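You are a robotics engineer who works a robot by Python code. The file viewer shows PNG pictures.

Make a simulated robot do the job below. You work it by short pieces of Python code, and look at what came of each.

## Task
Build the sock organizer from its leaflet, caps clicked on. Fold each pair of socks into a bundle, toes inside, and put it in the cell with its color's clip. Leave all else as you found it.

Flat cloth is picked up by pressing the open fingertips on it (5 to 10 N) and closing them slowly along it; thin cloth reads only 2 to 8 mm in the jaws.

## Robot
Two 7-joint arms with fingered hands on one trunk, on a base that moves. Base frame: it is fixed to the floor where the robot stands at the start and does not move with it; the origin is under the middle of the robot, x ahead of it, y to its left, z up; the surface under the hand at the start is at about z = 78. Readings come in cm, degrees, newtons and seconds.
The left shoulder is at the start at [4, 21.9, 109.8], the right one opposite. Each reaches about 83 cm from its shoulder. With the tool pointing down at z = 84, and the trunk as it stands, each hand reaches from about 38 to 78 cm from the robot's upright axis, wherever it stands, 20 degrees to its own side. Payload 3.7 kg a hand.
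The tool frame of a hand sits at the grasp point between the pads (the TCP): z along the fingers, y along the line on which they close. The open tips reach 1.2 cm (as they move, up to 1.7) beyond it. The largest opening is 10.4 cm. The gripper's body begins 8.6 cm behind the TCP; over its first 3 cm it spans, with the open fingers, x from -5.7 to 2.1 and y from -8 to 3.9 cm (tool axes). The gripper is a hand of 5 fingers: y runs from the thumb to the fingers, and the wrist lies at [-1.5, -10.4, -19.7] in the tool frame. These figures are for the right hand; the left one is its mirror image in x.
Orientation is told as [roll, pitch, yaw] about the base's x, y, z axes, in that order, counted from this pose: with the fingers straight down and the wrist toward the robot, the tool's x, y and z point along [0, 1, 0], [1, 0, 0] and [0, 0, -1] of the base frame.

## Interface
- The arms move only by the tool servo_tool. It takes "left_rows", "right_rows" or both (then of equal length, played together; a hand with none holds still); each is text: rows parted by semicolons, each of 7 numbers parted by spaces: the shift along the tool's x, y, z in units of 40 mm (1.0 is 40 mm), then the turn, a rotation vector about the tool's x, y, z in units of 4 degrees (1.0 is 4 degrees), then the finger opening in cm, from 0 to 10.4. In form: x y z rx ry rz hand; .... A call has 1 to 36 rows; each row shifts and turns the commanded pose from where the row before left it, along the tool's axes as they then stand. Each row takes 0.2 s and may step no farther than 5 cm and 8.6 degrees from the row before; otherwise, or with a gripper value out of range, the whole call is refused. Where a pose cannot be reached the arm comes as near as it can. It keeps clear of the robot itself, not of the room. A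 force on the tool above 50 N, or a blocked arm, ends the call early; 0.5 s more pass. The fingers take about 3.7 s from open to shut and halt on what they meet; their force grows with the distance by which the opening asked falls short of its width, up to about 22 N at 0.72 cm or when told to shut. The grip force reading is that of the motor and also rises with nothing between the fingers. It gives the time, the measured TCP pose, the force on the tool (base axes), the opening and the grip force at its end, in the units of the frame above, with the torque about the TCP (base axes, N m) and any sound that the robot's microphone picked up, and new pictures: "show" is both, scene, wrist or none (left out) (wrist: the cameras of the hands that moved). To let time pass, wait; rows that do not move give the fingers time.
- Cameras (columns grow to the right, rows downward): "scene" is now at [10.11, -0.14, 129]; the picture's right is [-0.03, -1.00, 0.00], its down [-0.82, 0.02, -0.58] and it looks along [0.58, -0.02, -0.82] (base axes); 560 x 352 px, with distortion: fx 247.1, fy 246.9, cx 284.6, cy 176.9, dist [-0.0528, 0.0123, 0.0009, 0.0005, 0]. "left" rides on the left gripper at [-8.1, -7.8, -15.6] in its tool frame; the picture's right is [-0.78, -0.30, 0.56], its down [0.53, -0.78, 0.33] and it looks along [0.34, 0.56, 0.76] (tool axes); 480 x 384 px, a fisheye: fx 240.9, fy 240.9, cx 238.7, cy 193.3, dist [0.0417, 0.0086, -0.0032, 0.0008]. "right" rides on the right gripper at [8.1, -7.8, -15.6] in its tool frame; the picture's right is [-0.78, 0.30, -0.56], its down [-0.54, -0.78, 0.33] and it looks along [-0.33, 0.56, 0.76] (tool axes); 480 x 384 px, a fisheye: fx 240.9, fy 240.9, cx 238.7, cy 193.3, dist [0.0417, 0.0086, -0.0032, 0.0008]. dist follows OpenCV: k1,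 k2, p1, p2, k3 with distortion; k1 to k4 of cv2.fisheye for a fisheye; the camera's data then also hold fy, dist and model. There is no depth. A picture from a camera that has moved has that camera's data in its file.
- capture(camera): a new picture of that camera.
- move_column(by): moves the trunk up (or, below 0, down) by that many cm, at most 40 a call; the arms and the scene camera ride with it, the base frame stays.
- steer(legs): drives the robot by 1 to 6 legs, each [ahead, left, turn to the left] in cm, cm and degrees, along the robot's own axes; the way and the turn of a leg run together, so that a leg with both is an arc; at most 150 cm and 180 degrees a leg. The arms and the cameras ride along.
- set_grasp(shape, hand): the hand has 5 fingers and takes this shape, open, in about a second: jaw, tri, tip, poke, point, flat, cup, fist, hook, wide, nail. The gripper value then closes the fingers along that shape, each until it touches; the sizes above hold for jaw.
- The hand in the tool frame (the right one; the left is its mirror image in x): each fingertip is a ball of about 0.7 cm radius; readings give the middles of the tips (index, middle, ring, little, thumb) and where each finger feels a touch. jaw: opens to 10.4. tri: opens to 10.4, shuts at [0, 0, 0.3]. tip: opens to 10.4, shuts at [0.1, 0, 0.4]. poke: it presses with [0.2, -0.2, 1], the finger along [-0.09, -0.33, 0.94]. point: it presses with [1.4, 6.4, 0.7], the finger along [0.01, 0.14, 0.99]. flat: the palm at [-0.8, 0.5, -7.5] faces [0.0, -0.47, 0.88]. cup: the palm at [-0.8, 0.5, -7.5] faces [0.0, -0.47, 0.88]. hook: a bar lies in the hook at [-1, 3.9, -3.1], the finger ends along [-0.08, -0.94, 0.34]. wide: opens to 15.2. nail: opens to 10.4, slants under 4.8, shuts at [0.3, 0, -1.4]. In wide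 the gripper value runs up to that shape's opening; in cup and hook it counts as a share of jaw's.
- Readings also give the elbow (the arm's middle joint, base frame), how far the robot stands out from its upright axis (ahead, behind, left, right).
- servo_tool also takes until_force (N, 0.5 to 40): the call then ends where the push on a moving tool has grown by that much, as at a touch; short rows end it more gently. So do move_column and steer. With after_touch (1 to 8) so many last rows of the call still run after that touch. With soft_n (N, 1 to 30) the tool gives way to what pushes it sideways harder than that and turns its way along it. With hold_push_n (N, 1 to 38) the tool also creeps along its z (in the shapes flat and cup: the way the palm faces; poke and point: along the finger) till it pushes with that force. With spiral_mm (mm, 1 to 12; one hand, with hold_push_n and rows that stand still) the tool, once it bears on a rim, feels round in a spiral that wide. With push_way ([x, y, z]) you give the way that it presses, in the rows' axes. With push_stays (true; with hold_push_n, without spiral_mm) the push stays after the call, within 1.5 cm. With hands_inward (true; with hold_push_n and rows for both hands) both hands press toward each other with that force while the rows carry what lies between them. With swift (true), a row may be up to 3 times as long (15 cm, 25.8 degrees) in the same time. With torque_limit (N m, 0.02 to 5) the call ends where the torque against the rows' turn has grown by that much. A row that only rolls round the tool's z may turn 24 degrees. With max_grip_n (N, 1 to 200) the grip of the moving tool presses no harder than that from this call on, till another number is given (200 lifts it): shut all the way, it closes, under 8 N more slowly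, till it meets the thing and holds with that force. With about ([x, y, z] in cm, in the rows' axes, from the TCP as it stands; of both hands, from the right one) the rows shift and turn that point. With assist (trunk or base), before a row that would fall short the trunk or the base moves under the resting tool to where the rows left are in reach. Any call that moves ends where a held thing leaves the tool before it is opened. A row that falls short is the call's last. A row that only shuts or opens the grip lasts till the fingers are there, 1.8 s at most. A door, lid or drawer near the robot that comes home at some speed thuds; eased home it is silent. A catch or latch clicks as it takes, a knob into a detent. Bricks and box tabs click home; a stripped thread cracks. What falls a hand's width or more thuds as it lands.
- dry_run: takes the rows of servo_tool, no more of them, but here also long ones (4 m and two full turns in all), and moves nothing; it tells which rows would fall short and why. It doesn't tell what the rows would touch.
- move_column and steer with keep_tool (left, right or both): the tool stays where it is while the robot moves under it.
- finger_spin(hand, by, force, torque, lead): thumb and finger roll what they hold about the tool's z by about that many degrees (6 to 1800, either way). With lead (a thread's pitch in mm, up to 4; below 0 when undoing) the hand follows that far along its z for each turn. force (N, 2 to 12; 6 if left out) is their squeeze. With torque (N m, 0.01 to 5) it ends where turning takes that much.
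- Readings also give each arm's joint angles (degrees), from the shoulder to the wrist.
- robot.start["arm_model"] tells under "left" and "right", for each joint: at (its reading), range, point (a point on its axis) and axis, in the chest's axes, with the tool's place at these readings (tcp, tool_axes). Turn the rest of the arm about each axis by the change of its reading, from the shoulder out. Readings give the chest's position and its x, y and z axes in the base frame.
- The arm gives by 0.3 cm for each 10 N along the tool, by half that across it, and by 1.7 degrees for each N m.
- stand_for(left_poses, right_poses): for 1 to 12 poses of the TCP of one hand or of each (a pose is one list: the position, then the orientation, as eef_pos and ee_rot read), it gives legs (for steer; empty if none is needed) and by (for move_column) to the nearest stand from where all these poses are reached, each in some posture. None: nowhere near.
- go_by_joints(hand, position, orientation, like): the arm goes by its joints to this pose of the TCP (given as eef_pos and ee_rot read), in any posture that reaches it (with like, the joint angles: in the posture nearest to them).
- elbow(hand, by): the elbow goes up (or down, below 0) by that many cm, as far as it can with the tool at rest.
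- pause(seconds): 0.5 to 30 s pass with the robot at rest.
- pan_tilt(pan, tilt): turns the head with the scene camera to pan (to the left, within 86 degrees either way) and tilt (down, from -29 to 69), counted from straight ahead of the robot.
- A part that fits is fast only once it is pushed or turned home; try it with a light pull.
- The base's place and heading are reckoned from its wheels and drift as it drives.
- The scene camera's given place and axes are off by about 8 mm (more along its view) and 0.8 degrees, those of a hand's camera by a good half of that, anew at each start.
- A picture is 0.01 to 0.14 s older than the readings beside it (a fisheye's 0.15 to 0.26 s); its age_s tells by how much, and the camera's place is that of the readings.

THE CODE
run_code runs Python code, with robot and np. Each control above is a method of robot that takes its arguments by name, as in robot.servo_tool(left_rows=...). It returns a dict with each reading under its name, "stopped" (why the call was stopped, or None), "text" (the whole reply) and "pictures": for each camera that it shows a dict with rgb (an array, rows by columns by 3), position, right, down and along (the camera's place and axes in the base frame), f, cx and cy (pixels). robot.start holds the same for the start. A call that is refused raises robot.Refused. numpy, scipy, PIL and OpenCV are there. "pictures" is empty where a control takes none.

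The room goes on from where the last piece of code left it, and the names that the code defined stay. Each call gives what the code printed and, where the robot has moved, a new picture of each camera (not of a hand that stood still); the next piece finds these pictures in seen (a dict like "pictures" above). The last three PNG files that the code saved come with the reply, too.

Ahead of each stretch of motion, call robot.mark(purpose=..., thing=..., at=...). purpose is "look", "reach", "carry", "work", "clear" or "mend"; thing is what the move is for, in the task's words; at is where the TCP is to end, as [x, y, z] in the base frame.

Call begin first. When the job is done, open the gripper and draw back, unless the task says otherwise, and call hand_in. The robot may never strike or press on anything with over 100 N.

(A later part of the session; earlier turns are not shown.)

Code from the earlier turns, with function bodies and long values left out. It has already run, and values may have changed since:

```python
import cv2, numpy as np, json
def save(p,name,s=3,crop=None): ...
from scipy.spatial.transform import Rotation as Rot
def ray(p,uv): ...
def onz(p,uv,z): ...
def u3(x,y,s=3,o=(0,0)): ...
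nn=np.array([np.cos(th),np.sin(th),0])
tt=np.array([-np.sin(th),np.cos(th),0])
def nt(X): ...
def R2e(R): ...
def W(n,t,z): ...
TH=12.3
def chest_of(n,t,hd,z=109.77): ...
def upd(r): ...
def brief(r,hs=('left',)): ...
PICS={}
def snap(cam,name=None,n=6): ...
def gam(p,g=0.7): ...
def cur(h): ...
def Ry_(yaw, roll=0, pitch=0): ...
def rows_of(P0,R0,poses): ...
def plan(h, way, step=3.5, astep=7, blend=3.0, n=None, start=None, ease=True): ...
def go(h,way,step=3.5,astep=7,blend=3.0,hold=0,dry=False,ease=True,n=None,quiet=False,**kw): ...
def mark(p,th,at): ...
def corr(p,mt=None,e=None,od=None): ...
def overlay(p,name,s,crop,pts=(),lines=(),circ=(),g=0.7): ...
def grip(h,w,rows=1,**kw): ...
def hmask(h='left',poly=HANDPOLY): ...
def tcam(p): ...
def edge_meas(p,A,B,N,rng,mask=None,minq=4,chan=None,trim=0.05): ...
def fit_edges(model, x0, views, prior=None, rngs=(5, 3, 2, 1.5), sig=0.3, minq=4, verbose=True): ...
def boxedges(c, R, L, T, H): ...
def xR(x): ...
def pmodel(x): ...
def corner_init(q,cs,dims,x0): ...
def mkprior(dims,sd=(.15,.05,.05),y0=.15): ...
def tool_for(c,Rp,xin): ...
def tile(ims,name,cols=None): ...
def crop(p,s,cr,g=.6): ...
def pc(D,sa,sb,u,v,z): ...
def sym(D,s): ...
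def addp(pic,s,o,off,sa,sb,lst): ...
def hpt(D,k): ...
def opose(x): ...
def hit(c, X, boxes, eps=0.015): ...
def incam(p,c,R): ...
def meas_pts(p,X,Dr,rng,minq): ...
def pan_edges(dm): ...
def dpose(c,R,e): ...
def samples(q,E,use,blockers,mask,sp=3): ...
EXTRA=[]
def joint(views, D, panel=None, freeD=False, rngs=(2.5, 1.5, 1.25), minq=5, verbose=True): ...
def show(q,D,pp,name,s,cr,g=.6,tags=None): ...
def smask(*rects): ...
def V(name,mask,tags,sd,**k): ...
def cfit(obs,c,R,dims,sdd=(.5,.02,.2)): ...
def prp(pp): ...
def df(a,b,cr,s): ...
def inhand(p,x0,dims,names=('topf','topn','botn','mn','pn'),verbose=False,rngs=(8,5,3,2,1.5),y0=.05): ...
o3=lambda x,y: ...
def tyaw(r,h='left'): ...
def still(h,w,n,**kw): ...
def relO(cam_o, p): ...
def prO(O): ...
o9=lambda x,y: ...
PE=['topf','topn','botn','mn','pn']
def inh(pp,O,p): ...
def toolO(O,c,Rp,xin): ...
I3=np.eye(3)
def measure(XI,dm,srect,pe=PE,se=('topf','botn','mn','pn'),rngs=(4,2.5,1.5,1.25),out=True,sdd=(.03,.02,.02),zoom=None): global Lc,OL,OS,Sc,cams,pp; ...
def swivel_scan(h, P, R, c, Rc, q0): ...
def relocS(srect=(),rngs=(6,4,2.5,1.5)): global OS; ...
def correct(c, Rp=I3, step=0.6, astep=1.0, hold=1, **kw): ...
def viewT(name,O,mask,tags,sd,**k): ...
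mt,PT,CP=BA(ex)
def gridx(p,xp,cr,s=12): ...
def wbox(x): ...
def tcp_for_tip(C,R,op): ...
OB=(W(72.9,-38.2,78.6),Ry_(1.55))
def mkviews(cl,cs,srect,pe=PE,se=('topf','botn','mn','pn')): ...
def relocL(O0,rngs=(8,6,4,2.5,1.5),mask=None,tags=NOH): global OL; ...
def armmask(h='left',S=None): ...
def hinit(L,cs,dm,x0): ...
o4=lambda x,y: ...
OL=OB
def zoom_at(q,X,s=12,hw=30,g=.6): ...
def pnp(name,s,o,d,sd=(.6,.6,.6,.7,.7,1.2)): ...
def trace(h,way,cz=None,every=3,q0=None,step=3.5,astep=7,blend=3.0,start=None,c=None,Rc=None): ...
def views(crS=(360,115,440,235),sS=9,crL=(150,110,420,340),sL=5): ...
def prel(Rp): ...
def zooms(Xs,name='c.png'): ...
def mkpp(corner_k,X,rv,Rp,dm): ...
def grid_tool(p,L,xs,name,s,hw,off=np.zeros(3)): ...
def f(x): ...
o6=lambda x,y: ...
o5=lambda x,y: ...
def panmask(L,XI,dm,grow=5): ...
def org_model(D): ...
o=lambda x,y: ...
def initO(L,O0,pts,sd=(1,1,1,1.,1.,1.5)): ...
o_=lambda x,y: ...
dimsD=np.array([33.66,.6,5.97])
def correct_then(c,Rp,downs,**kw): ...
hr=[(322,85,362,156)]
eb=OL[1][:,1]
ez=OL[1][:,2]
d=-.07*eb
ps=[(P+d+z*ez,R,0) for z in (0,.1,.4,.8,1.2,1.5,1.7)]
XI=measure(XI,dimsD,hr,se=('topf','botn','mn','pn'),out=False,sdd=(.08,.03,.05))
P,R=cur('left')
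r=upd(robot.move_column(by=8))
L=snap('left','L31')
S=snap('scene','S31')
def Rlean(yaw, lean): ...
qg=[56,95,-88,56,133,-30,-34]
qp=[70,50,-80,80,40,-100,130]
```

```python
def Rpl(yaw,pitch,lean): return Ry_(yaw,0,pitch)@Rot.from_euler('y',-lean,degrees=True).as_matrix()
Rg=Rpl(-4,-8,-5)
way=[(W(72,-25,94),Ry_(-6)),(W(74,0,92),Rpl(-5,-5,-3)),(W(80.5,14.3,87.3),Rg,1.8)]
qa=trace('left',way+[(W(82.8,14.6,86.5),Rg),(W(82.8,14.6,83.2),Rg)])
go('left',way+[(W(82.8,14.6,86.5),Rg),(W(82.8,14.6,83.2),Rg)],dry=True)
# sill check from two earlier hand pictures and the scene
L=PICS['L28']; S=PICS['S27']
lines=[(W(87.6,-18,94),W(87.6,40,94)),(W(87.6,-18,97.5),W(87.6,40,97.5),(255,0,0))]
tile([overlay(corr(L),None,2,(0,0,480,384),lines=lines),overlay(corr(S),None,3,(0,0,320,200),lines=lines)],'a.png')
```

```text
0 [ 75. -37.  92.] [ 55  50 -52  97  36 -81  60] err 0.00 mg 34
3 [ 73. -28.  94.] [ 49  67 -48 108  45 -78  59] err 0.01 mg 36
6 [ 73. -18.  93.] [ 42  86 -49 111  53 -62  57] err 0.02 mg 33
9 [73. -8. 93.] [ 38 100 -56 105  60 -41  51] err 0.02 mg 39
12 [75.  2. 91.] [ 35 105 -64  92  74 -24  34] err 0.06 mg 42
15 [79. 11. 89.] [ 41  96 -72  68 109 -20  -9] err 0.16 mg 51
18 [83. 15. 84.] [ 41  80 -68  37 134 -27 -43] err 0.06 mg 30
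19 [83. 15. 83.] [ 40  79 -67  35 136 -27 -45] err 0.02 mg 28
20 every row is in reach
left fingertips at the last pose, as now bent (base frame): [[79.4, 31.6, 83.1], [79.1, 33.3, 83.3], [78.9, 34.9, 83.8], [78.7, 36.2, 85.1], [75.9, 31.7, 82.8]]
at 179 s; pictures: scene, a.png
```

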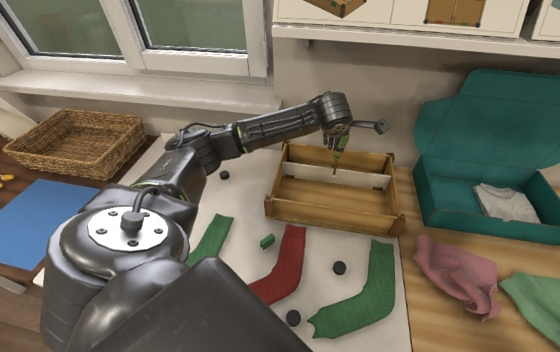

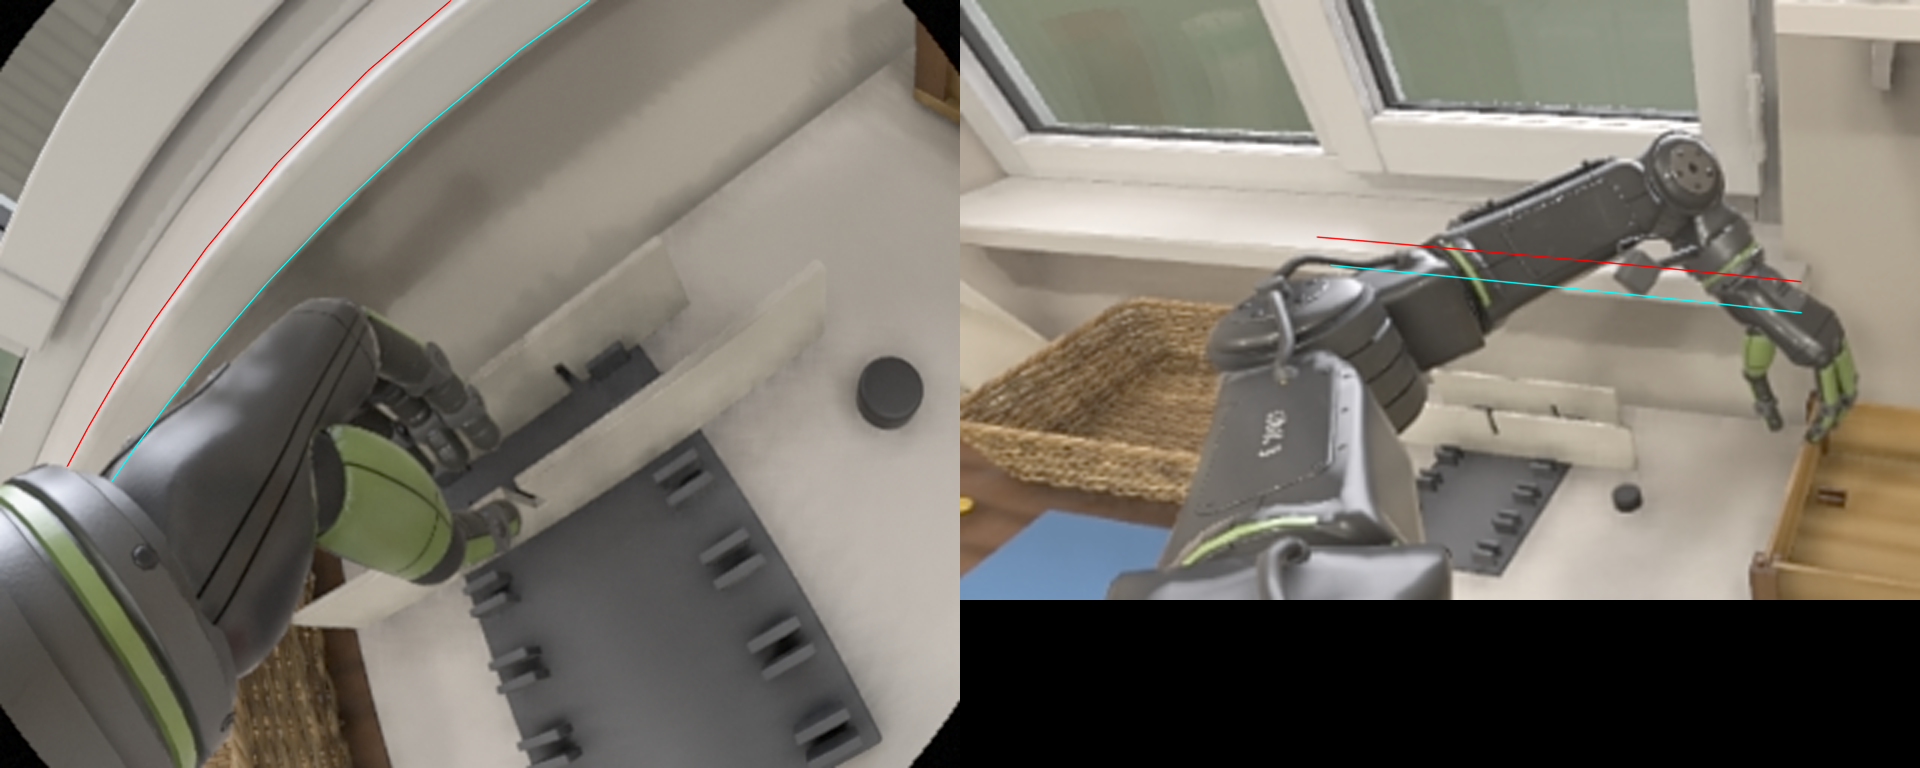

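```python
mark('reach','short divider',W(82.8,14.6,83.2))
r=go('left',way,step=4,hold=1)
L=snap('left','L32'); overlay(corr(L),'a.png',4,(100,60,440,384),pts=[PT[k] for k in PT],lines=lines,g=.7);
```

```text
t 183.6 stopped None base [16.84, -33.47, -17.6] chest z 117.21
left pos [75.43, 31.06, 87.4] nt [80.32 14.28 87.4 ] rot [5.1, -8.1, 8.4] F [-0.5, -0.5, -0.2] M [0.08, -0.08, 0.05] w 1.84 gf 0.0 q [41.4, 91.9, -72.4, 54.9, 128.3, -21.9, -30.6] elb [38.19, 16.22, 117.0]
  | left joints allow a turn about the tool's z of: [0.0, 0.0]
at 184 s; pictures: scene, left, a.png
```

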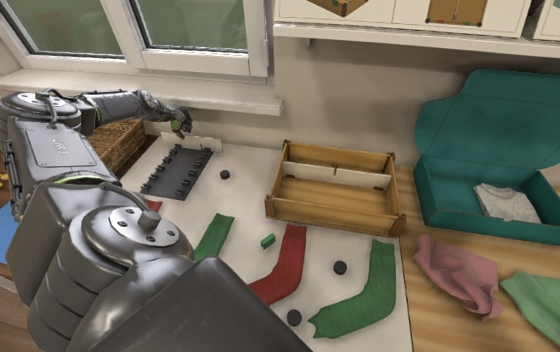

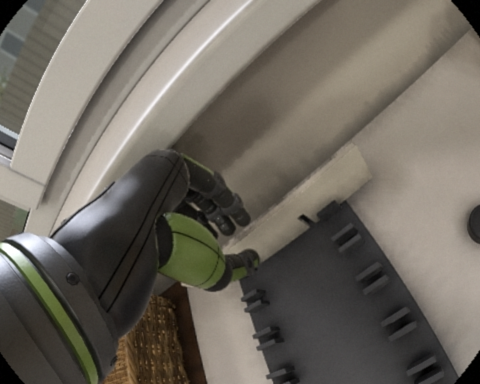

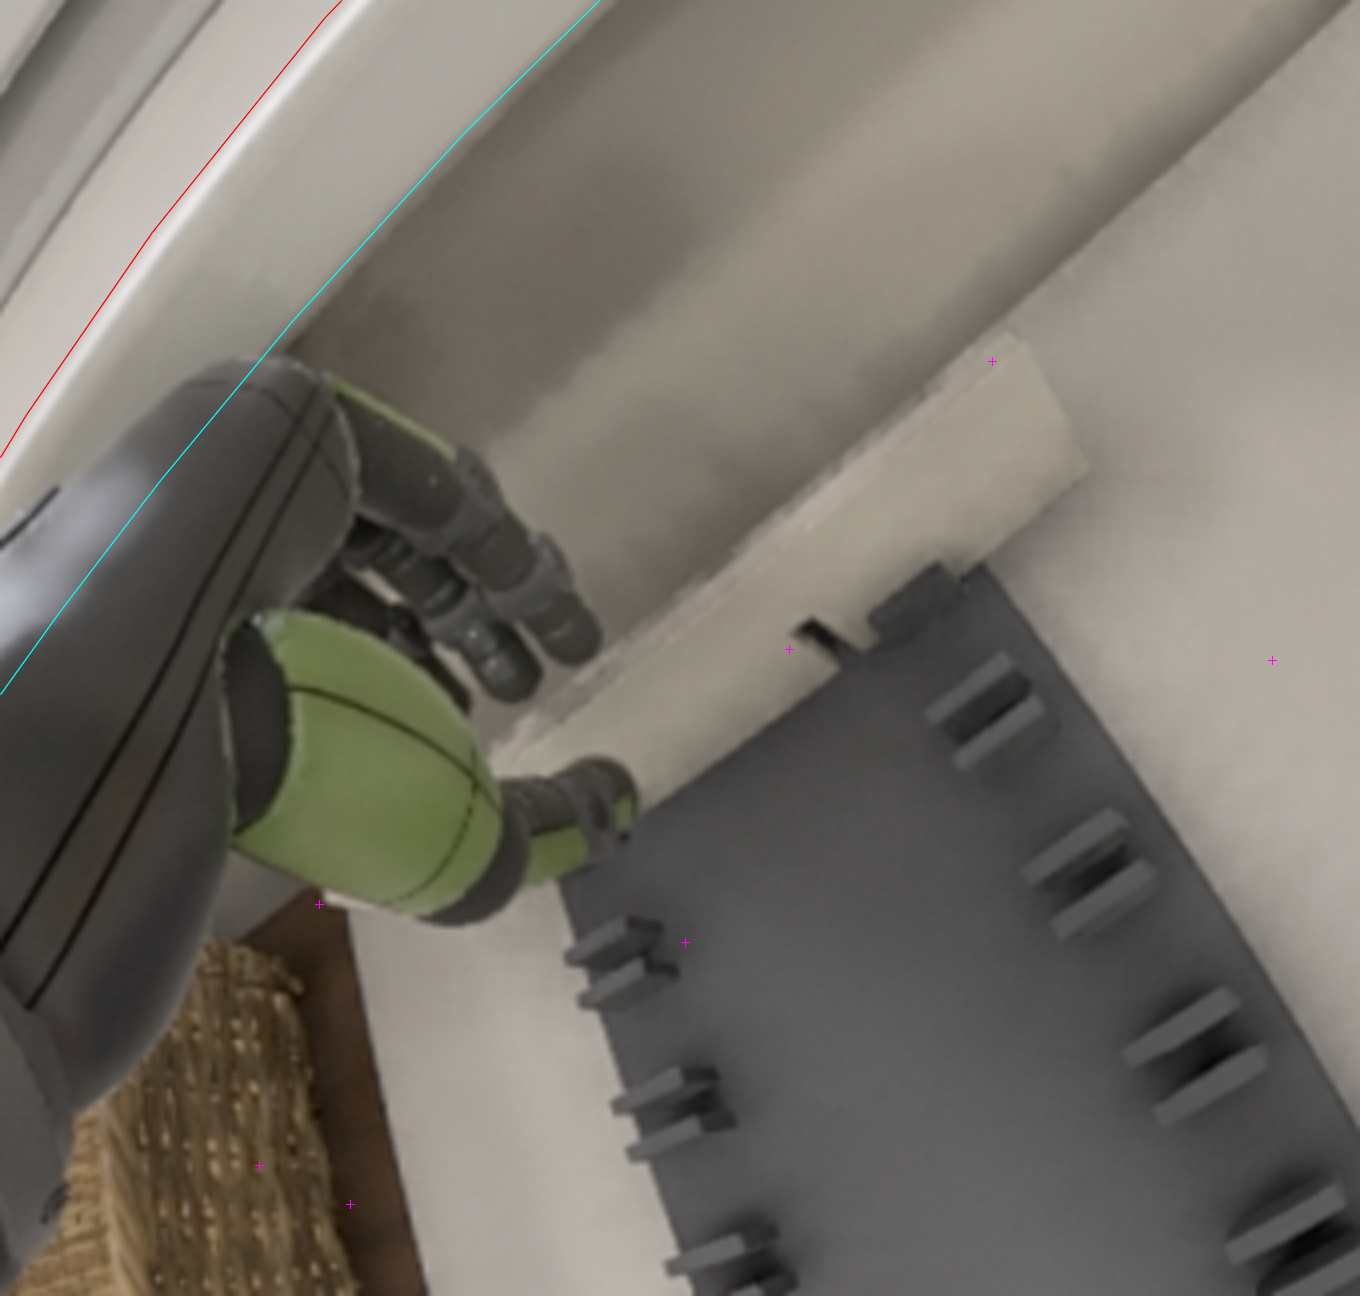

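```python
L=PICS['L32']; q=corr(L); o=lambda x,y:u3(x,y,4,(100,60))
for z in (84.3,84.65):
  print(z)
  for nm,uv in [('R near',(1022,340)),('R far',(1005,325)),('mid near',(545,737)),('mid far',(530,716)),('L',(322,897))]:
    print(' ',nm,nt(onz(q,o(*uv),z)).round(2))
print('bottom',[nt(onz(q,o(*uv),78.6)).round(2) for uv in [(1088,467),(840,668),(645,808)]])
# sill lower edge: intersect planes from L28 and L32
def plane(p,u1,u2):
    n_=np.cross(ray(p,u1),ray(p,u2)); n_/=np.linalg.norm(n_); return n_,n_@p['position']
p1=plane(q,o(620,0),o(292,345))
q2=corr(PICS['L20']); p2=plane(q2,o4(652,0),o4(0,612))
for t_ in (10,18):
    print(nt(np.linalg.solve(np.array([p1[0],p2[0],tt]),[p1[1],p2[1],t_])))
```

```text
84.3
  R near [82.93  2.88 84.3 ]
  R far [83.53  2.92 84.3 ]
  mid near [82.5  17.22 84.3 ]
  mid far [83.31 17.47 84.3 ]
  L [82.52 26.63 84.3 ]
84.65
  R near [82.66  2.94 84.65]
  R far [83.25  2.97 84.65]
  mid near [82.24 16.98 84.65]
  mid far [83.03 17.22 84.65]
  L [82.26 26.19 84.65]
bottom [array([82.8 ,  3.01, 78.6 ]), array([82.55, 11.38, 78.6 ]), array([82.43, 18.51, 78.6 ])]
[88.78 10.   93.15]
[89.06 18.   93.  ]
at 184 s; pictures: none, as the robot has not moved
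```

```python
r=go('left',[(W(82.6,14.5,86.6),Rg),(W(82.6,14.5,83.1),Rg)],step=1.3,blend=.5,until_force=4)
if not r['stopped']:
    r=grip('left',0,3,max_grip_n=10)
L=snap('left','L33'); save(gam(L,.7),'a.png',5,(120,80,420,340))
```

```text
t 184.9 stopped stopped in row 3 (left hand): the force on the tool changed by as much as was asked; the commanded pose now lies on the row's line, as far along as the tool got base [16.85, -33.47, -17.6] chest z 117.21
left pos [76.25, 31.49, 87.03] nt [81.21 14.52 87.03] rot [5.0, -8.3, 8.5] F [-1.9, -0.2, -1.4] M [0.03, -0.16, 0.04] w 1.8 gf 0.1 q [42.0, 89.3, -71.3, 50.7, 129.0, -23.5, -33.0] elb [39.09, 15.9, 116.01]
  | left_touch: [-, [1.07, 4.25, -7.21], -, -, -]
  | left joints allow a turn about the tool's z of: [20.0, 0.0]
  | stopped in row 3 (left hand): the force on the tool changed by as much as was asked; the commanded pose now lies on the row's line, as far along as the tool got
at 185 s; pictures: scene, left, a.png
```

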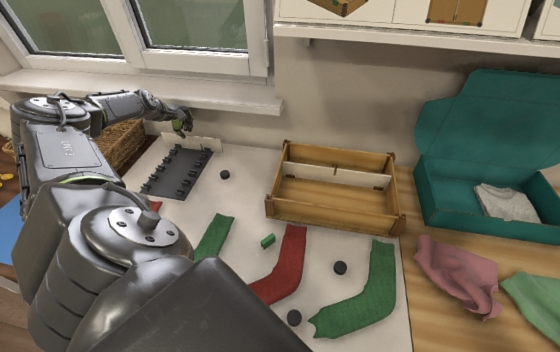

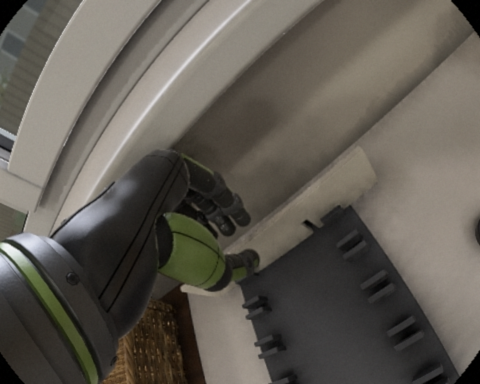

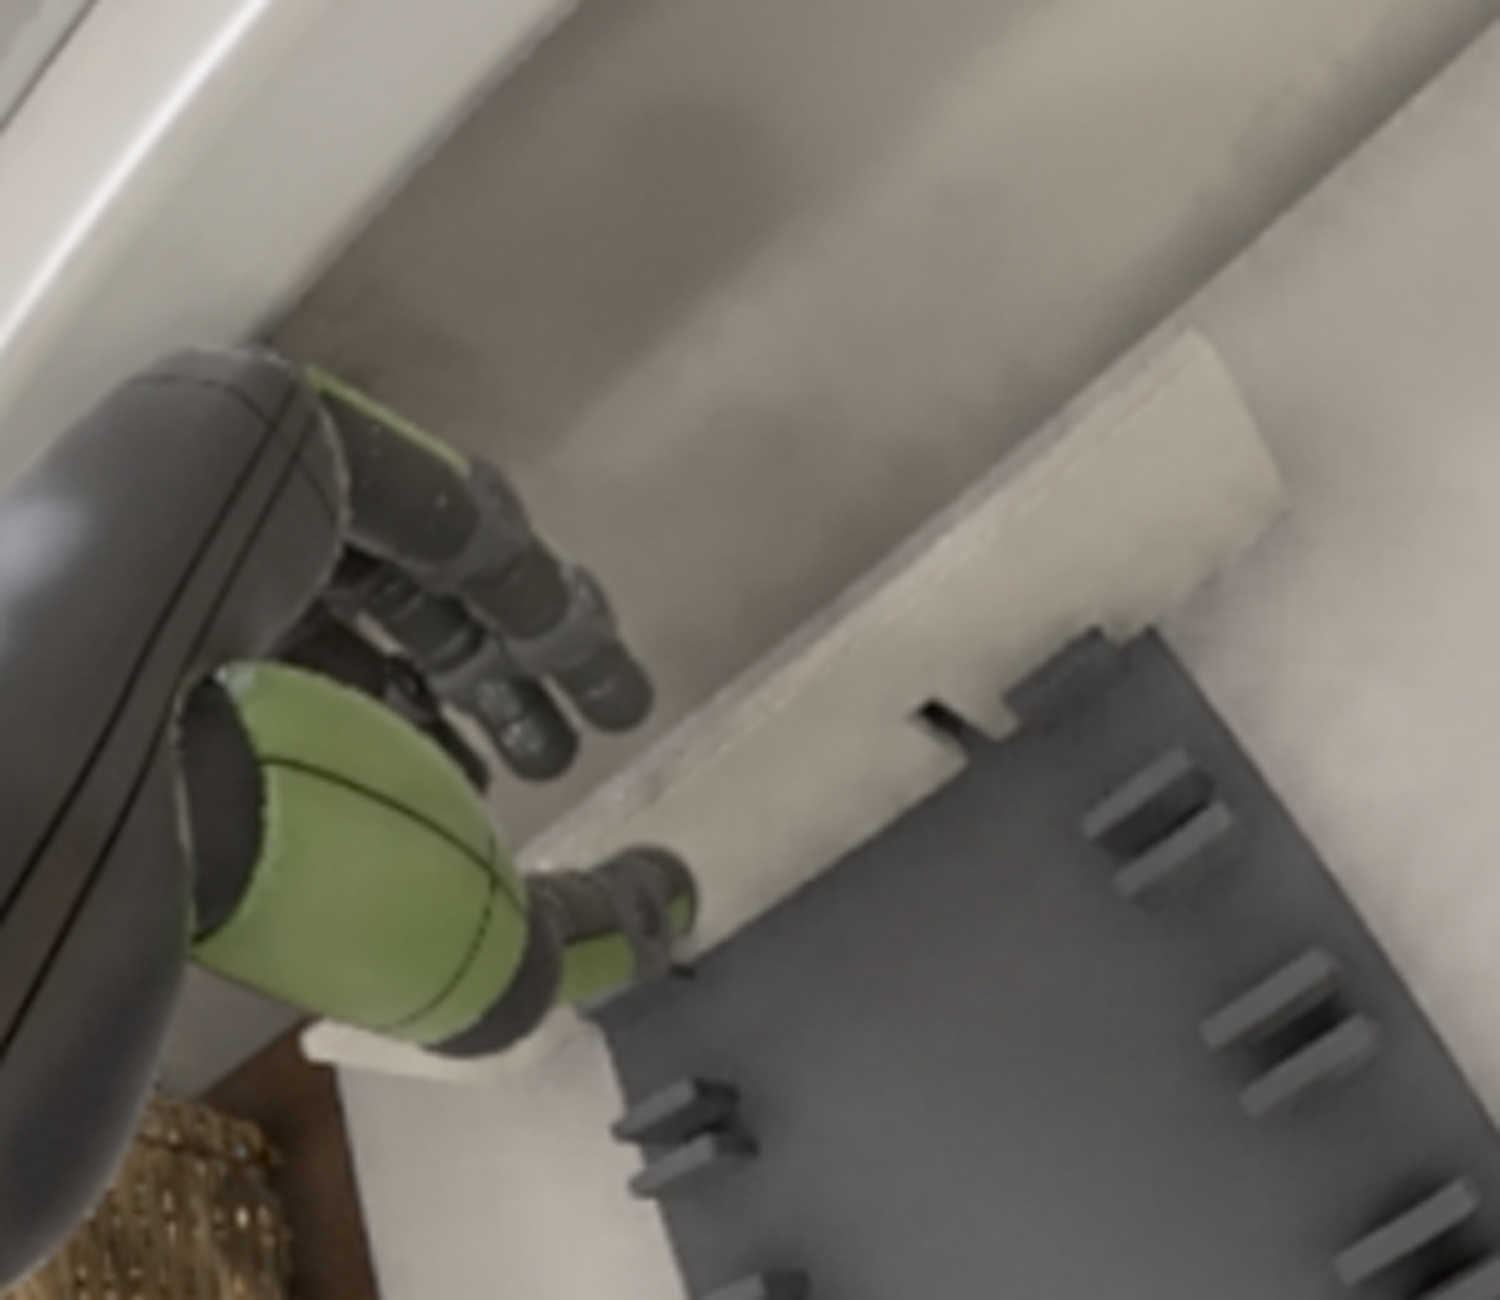

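```python
L=PICS['L33']; T=L['tcp']+L['R']@np.array([1.07,4.25,-7.21]); print('touch',nt(T))
q=corr(L); o=lambda x,y:u3(x,y,5,(120,80))
def onN(q,uv,n_):
    v=ray(q,uv); return q['position']+v*(n_-q['position']@nn)/(v@nn)
for nm,uv in [('low',(270,335)),('low',(575,0)),('hi',(0,345)),('hi',(255,0))]:
    print(nm,[nt(onN(q,o(*uv),n_)).round(1) for n_ in (84.4,85.5,87)])
S=PICS['S30']; qs=corr(S); save(gam(S,.9),'a.png',10,(200,60,300,120))
print(nt(qs['position']))
```

```text
touch [84.39 14.75 94.84]
low [array([84.4, 12.4, 94.9]), array([85.5, 13. , 94.5]), array([87. , 13.7, 93.8])]
low [array([84.4,  6.7, 95.1]), array([85.5,  6.7, 94.6]), array([87. ,  6.8, 94. ])]
hi [array([84.4, 14.5, 97.8]), array([85.5, 15.2, 97.5]), array([87. , 16.2, 97.2])]
hi [array([84.4,  9. , 97.9]), array([85.5,  9.3, 97.6]), array([87. ,  9.6, 97.3])]
[ 19.62 -35.08 133.61]
at 185 s; pictures: a.png
```

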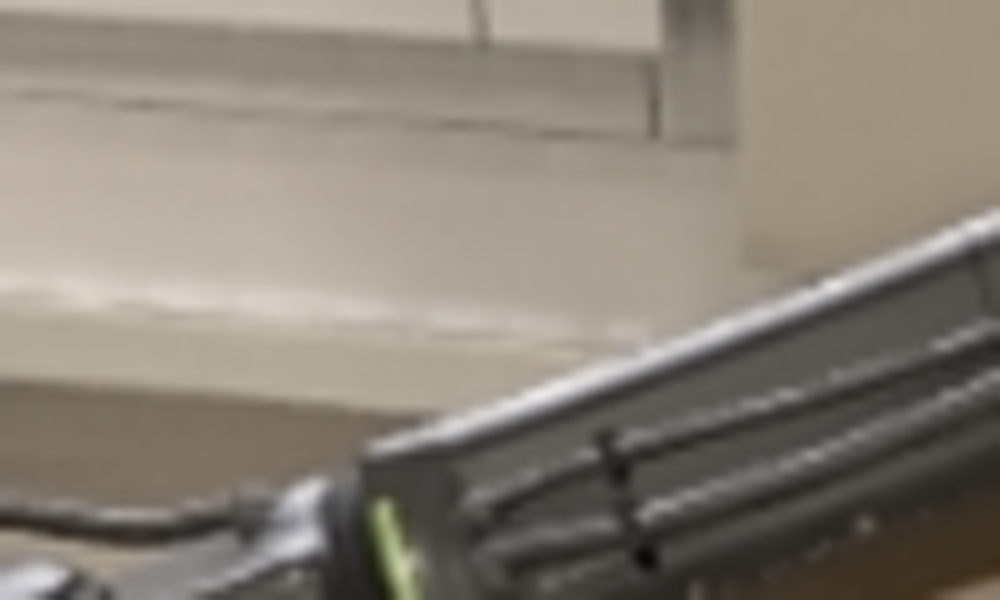

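```python
mark('mend','short divider',W(82.5,14.5,83.1))
Rg=Rpl(-4,-9,-5)
way=[(W(80.9,14.5,86.1),Rpl(-4,-14,-5)),(W(82.05,14.5,85.55),Rpl(-4,-17,-5)),(W(82.25,14.5,84.3),Rpl(-4,-14,-5)),(W(82.5,14.5,83.1),Rg)]
r=go('left',way,step=.9,astep=3,blend=.3,until_force=4)
if not r['stopped']:
    r=grip('left',0,3,max_grip_n=10)
L=snap('left','L34'); save(gam(L,.7),'a.png',5,(120,80,420,340))
```

```text
t 187.6 stopped None base [16.84, -33.47, -17.6] chest z 117.21
left pos [77.67, 31.65, 83.32] nt [82.63 14.38 83.32] rot [5.2, -8.6, 8.1] F [-0.2, -0.3, -0.2] M [0.05, -0.03, 0.03] w 1.8 gf 0.2 q [47.7, 81.7, -80.6, 39.9, 142.5, -23.1, -46.2] elb [41.92, 14.39, 113.09]
  | left joints allow a turn about the tool's z of: [10.0, 0.0]
t 189.1 stopped None base [16.84, -33.47, -17.6] chest z 117.21
left pos [77.59, 31.65, 83.27] nt [82.55 14.39 83.27] rot [5.2, -8.6, 8.0] F [-0.7, -0.7, -0.4] M [0.11, -0.02, 0.02] w 0.14 gf 9.7 q [47.5, 81.8, -80.6, 40.1, 142.7, -23.1, -46.4] elb [41.8, 14.4, 113.11]
  | left_mean force: [-0.38, -0.35, 0.06]
  | left_touch: [[-0.64, 0.4, 0.26], [1.14, 0.19, 0.31], [2.73, 0.13, -0.06], -, [0.1, -0.38, 0.42]]
  | right_mean force: [-0.11, -0.04, 0.05]
  | left joints allow a turn about the tool's z of: [10.0, 0.0]
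  tips [[-0.62, 0.9, 0.4], [1.08, 0.79, 0.4], [2.74, 0.54, 0.03], [4.15, 0.49, -1.28], [0.05, -0.86, 0.3]]
at 189 s; pictures: scene, left, a.png
```

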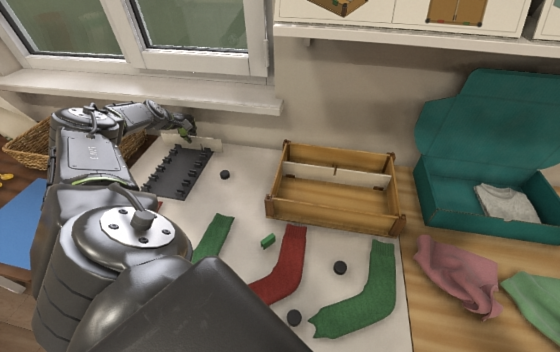

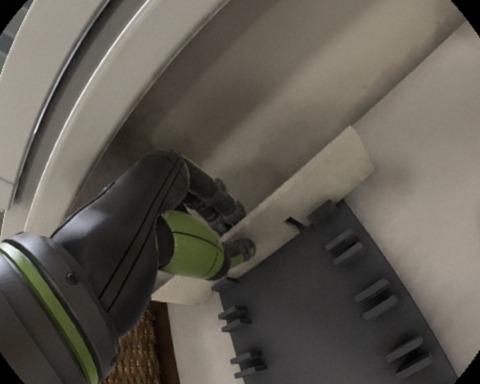

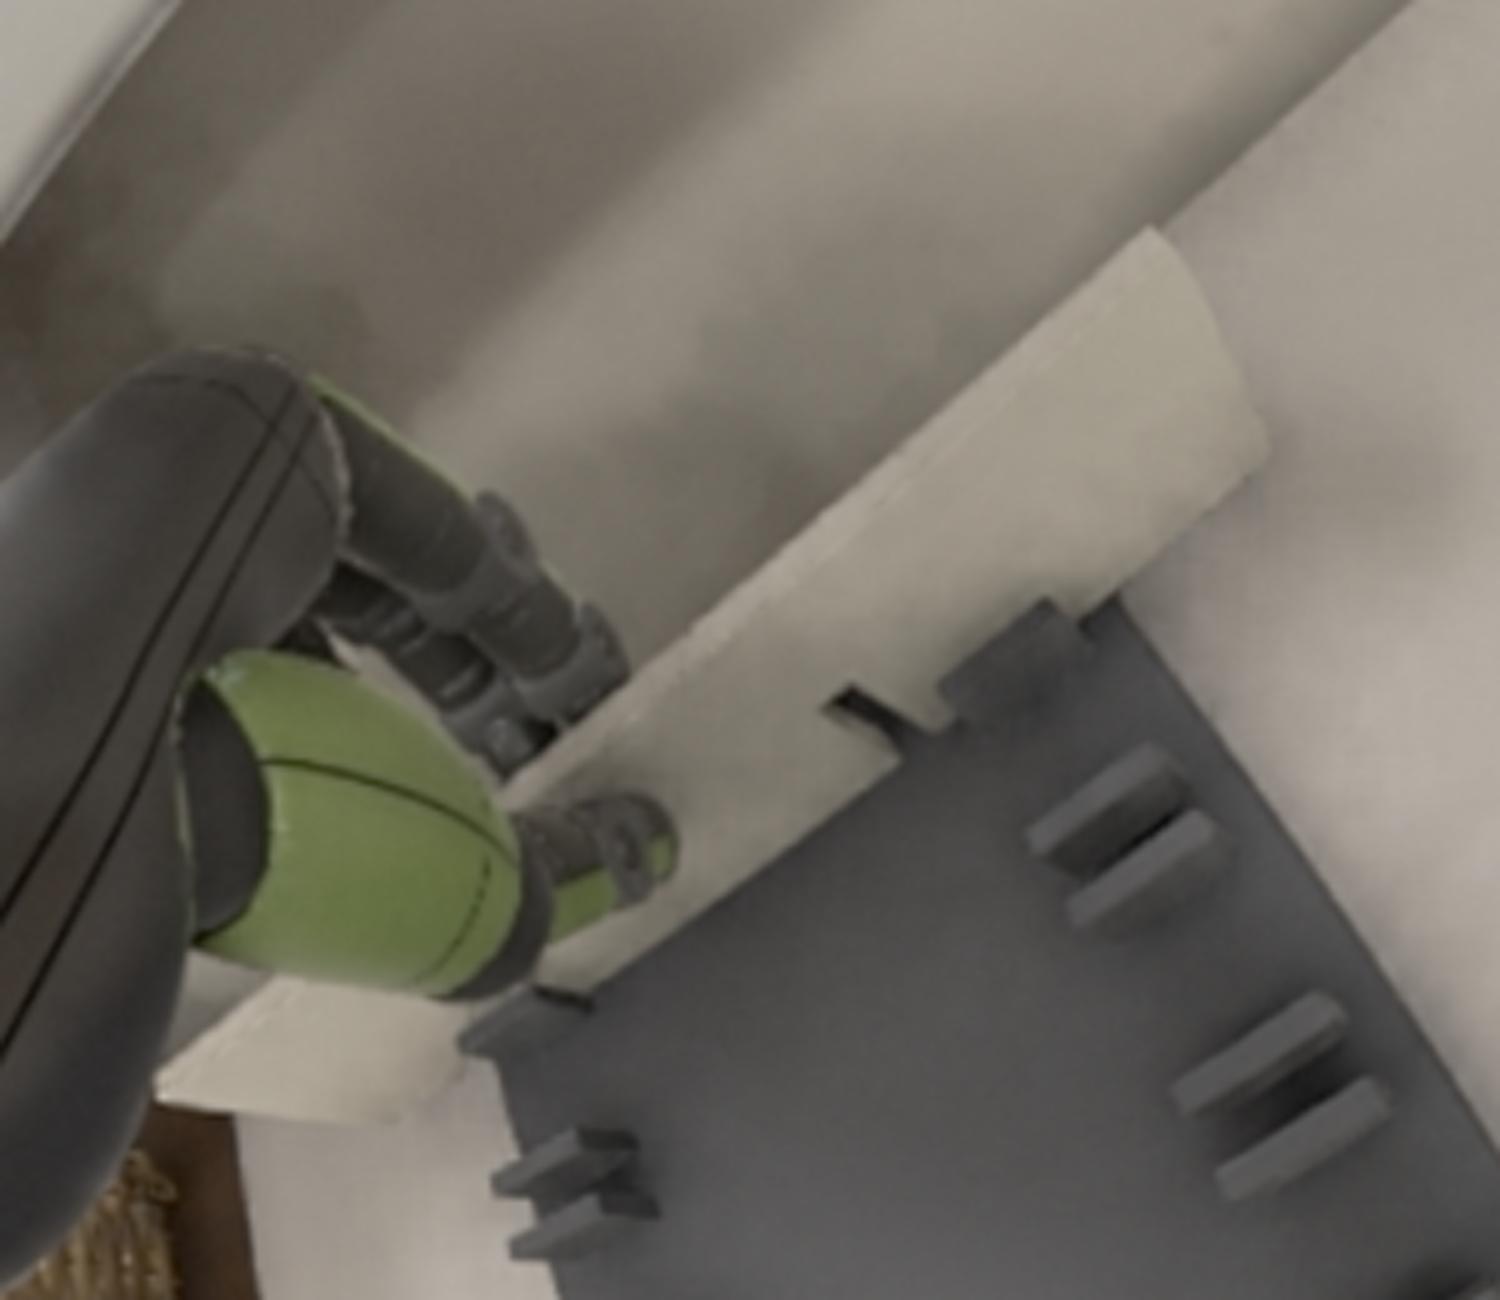

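```python
mark('carry','short divider',W(72.8,-38,84))
way=[(W(82.3,14.4,84.4),Rpl(-4,-11,-5)),(W(81.9,14.4,85.45),Rpl(-4,-14.5,-5)),(W(81.5,14.4,86.2),Rpl(-4,-16,-5)),(W(79.8,14.2,87.1),Rpl(-4,-14,-5)),(W(74,11,91),Rpl(-4,-6,-4))]
r=go('left',way,step=1.3,astep=3,blend=.3,hold=1)
L=snap('left','L35'); save(gam(L,.7),'a.png',5,(120,80,420,340))
```

```text
t 192.2 stopped None base [16.84, -33.47, -17.6] chest z 117.19
left pos [70.0, 26.46, 91.03] nt [74.03 10.94 91.03] rot [3.6, -6.0, 8.6] F [-0.3, -0.3, -0.8] M [0.05, -0.05, 0.03] w 0.18 gf 9.9 q [20.8, 109.8, -64.7, 80.4, 134.6, -11.6, -21.4] elb [34.59, 16.01, 126.01]
  | left_touch: [[-0.7, 0.41, 0.29], [1.07, 0.22, 0.37], [2.6, 0.09, 0.03], -, [0.11, -0.28, 0.28]]
  | left joints allow a turn about the tool's z of: [70.0, 0.0]
at 192 s; pictures: scene, left, a.png
```

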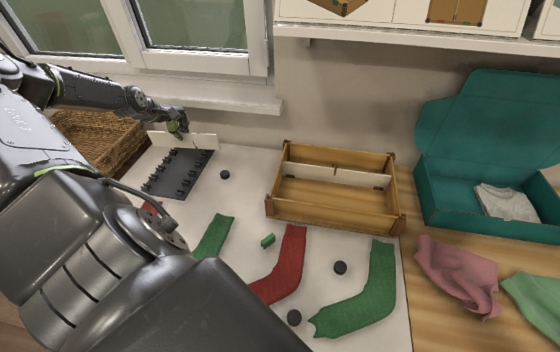

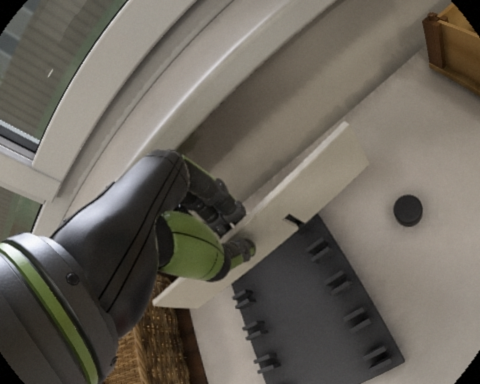

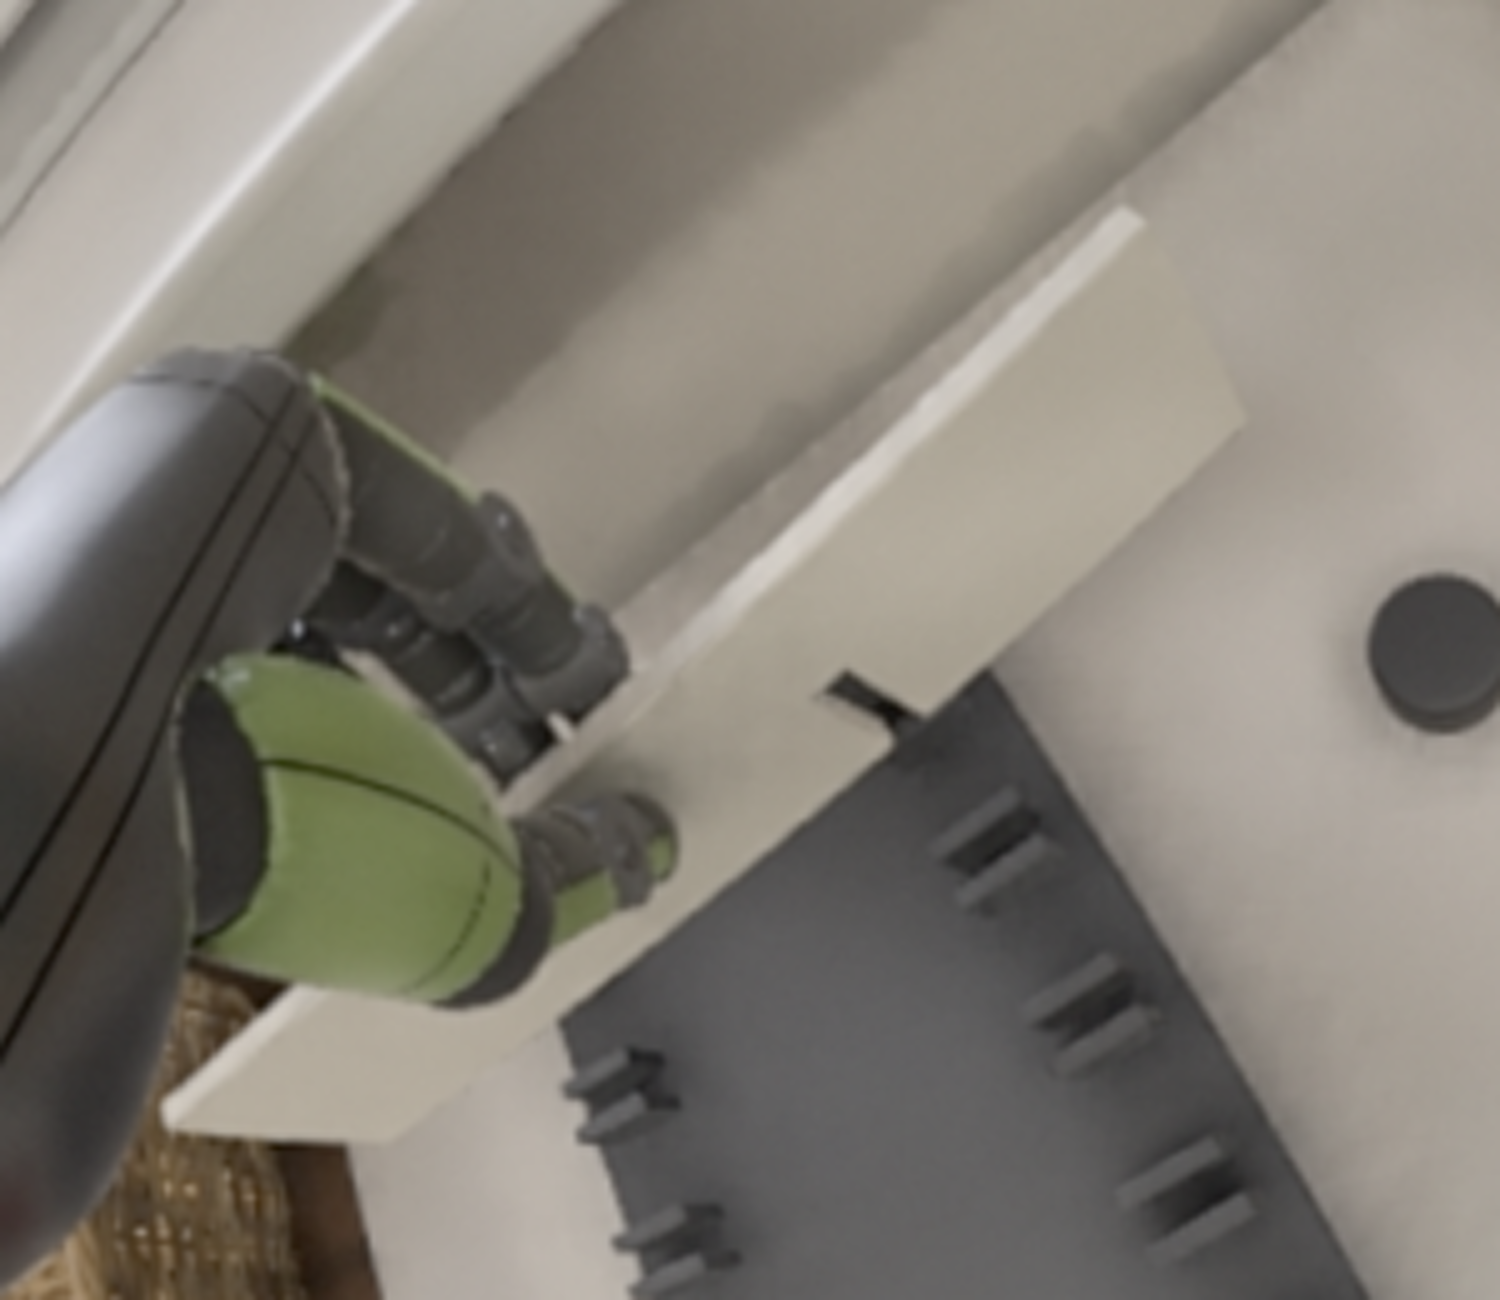

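```python
L=PICS['L35']; o=lambda x,y:u3(x,y,5,(120,80))
dimsE=np.array([23.9,.6,5.97])
cs=[((-1,-1,-1),o(1145,222)),((-1,1,-1),o(1123,203)),((-1,-1,1),o(1246,417)),((1,-1,1),o(388,1143)),((1,-1,-1),o(166,1130))]
XI=hinit(L,cs,dimsE,[0,.1,1.8,3,-4,-7]); q=tcam(L)
x=fit_edges(pmodel,np.r_[XI,dimsE],[(q,PE,hmask())],lambda x:np.r_[(x[6:]-dimsE)/[.15,.02,.03],(x[:6]-XI)/[.3,.2,.3,3,2,2]],rngs=(4,3,2),minq=2); print(x); XI=x[:6]
# notch position along the divider
c,R=x[:3],xR(x)
for uv in [(895,742),(925,718),(820,692),(848,670)]:
    v=ray(q,o(*uv)); n_=R[:,1]; X=q['position']+v*((c-n_*.3-q['position'])@n_)/(v@n_); print((R.T@(X-c)).round(2))
Rp_L=Rot.from_euler('z',-90,degrees=True).as_matrix()
O7=(OB[0]+[0,0,.2],OB[1])
Pe,Re=toolO(O7,(0,0,-12.0),Rp_L,XI); Pd,_=toolO(O7,(0,0,-3),Rp_L,XI); print(nt(Pe),R2e(Re)-[0,0,TH])
way=[(W(68,0,95),Ry_(0,0,-2)),(W(65,-20,95.5),Ry_(30)),(W(69,-34,95),Ry_(70)@Rot.from_euler('y',3,degrees=True).as_matrix()),(Pe,Re)]
trace('left',way+[(Pd,Re)],every=2); go('left',way,dry=True);go('left',way+[(Pd,Re)],dry=True);
```

```text
init [ 0.36  0.06  1.85  3.74 -5.49 -8.24] [ 0.6  0.5 -0.8 -0.1  1.2 -0.4 -0.2 -0.4 -0.3  1.1 -1.4]
topf:18/0.02/0.29 topn:20/-0.05/0.57 botn:29/0.03/0.31 mn:12/-0.05/0.41 pn:14/0.00/0.19
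sd [0.09 0.07 0.15 0.32 0.25 0.17 0.22 0.01 0.04]
[ 0.22  0.14  1.96  5.29 -4.03 -9.07 23.71  0.53  5.99]
[-3.35 -0.3   2.92]
[-4.05 -0.3   2.98]
[-3.51 -0.3  -0.05]
[-4.09 -0.3   0.01]
[ 73.23 -38.55  92.72] [ 4.44 -4.94 82.27]
0 [73. 10. 91.] [ 17 112 -62  83 134 -10 -18] err 0.03 mg 30
2 [71.  5. 93.] [  2 123 -56  98 139  -1 -10] err 0.05 mg 24
4 [68. -1. 95.] [-10 136 -51 111 149   8  -3] err 0.04 mg 11
6 [67. -8. 95.] [-21 144 -44 118 161  15   4] err 2.89 mg 3
8 [ 66. -15.  95.] [-24 144 -40 121 161  17  14] err 8.66 mg 3
10 [ 65. -21.  95.] [-27 144 -34 119 161  13  27] err 14.26 mg 3
12 [ 67. -26.  95.] [-43 144  18 112  86 -69 135] err 0.29 mg 3
14 [ 68. -31.  95.] [-59 144  39  98  90 -87 140] err 0.05 mg 3
16 [ 70. -35.  94.] [-63 144  46  90  94 -93 146] err 5.04 mg 3
18 [ 73. -38.  90.] [-63 144  42  89  97 -88 151] err 10.98 mg 3
20 [ 73. -39.  85.] [-63 144  36  92  97 -79 153] err 13.38 mg 3
21 [ 73. -39.  84.] [-63 144  35  92  97 -78 153] err 13.81 mg 3
20 every row is in reach
left fingertips at the last pose, as now bent (base frame): [[80.1, -21.0, 92.1], [78.5, -21.4, 92.3], [76.9, -21.7, 92.8], [75.5, -22.0, 94.2], [79.7, -22.8, 92.1]]
22 every row is in reach
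left fingertips at the last pose, as now bent (base frame): [[80.1, -21.0, 83.2], [78.5, -21.3, 83.3], [76.9, -21.7, 83.8], [75.5, -21.9, 85.2], [79.7, -22.7, 83.1]]
at 192 s; pictures: scene
```

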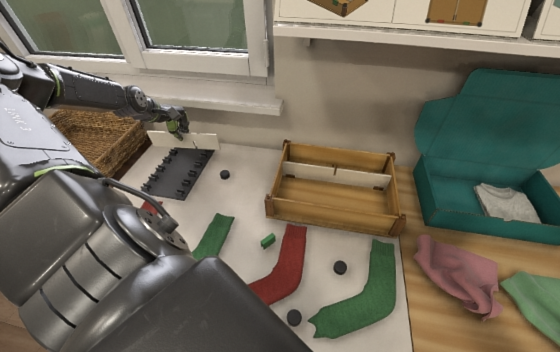

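```python
def wig(Pe,Re,d=1.0,a=5):
    out=[]
    for ax in range(3):
        for s in (1,-1):
            out.append((Pe+np.eye(3)[ax]*d*s,Rot.from_rotvec(np.eye(3)[ax]*np.radians(a)*s).as_matrix()@Re))
    return out
(P0,R0),ps=plan('left',way,4.8,8.4)
ps=ps+[(p,r_,0) for w in wig(Pe,Re,1,6) for p,r_ in (w,(Pe,Re))]+[(Pe-[0,0,z],Re,0) for z in (3,6,9)]
print(len(ps)); r=robot.dry_run(left_rows=rows_of(P0,R0,ps[:36])); print(r['text']); print([k for k in r])
for yaw in (100,115):
    R2=Rot.from_euler('z',yaw-82,degrees=True).as_matrix()@Re
    go('left',way+[(Pe,R2)],dry=True,step=4.8,astep=8.4)
```

```text
31
every row is in reach
left fingertips at the last pose, as now bent (base frame): [[80.1, -21.0, 83.1], [78.5, -21.4, 83.2], [76.9, -21.7, 83.7], [75.5, -22.0, 85.1], [79.7, -22.8, 83.1]]
['stopped', 'text', 'every row is in reach', 'left fingertips at the last pose, as now bent (base frame)', 'pictures']
18 every row is in reach
left fingertips at the last pose, as now bent (base frame): [[79.8, -21.0, 92.2], [78.3, -21.8, 92.3], [76.9, -22.6, 92.8], [75.7, -23.3, 94.2], [79.9, -22.8, 92.1]]
20 left hand would fall short: row 19 (row 19: joint 3, 6 at its end (1 is at the shoulder); short by 0.1 cm and 5.0 degrees; no clear posture reaches the last pose from here; it does with the base 10.0 cm ahead and 0.0 to the left; it does with the tool turned by [-2.0, -15.0, 0.0] degrees about the base axes; with assist the robot looks for a place from which the rows are in reach)
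left fingertips at the last pose, as now bent (base frame): [[79.5, -20.9, 92.2], [78.3, -22.1, 92.3], [77.2, -23.3, 92.8], [76.2, -24.2, 94.2], [80.1, -22.7, 92.1]]
at 192 s; pictures: scene
```

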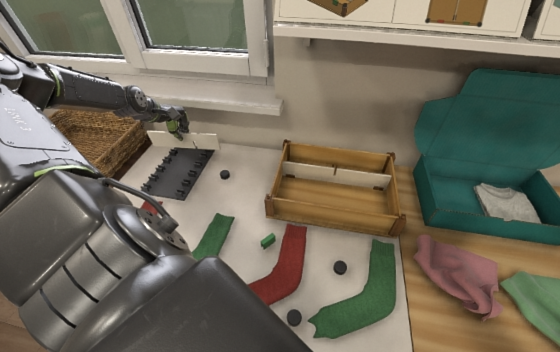

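```python
r=go('left',way,hold=1)
L=snap('left','L36'); S=snap('scene','S36'); save(gam(L,.7),'a.png',4,(120,40,460,360)); save(gam(S,.9),'b.png',7,(245,70,430,240))
```

```text
t 199.8 stopped None base [16.84, -33.47, -17.6] chest z 117.18
left pos [79.69, -21.95, 92.51] nt [ 73.18 -38.42  92.51] rot [4.3, -5.3, 94.4] F [-0.4, 0.0, -1.1] M [0.03, -0.05, -0.02] w 0.18 gf 10.1 q [94.1, 19.2, -114.2, 51.7, 84.0, -110.3, 138.9] elb [59.39, -14.6, 118.59]
  | left_touch: [[-0.67, 0.38, 0.38], [1.06, 0.19, 0.28], [2.69, -0.01, -0.07], -, [0.08, -0.34, 0.29]]
  | left joints allow a turn about the tool's z of: [220.0, -20.0]
at 200 s; pictures: scene, left, a.png, b.png
```

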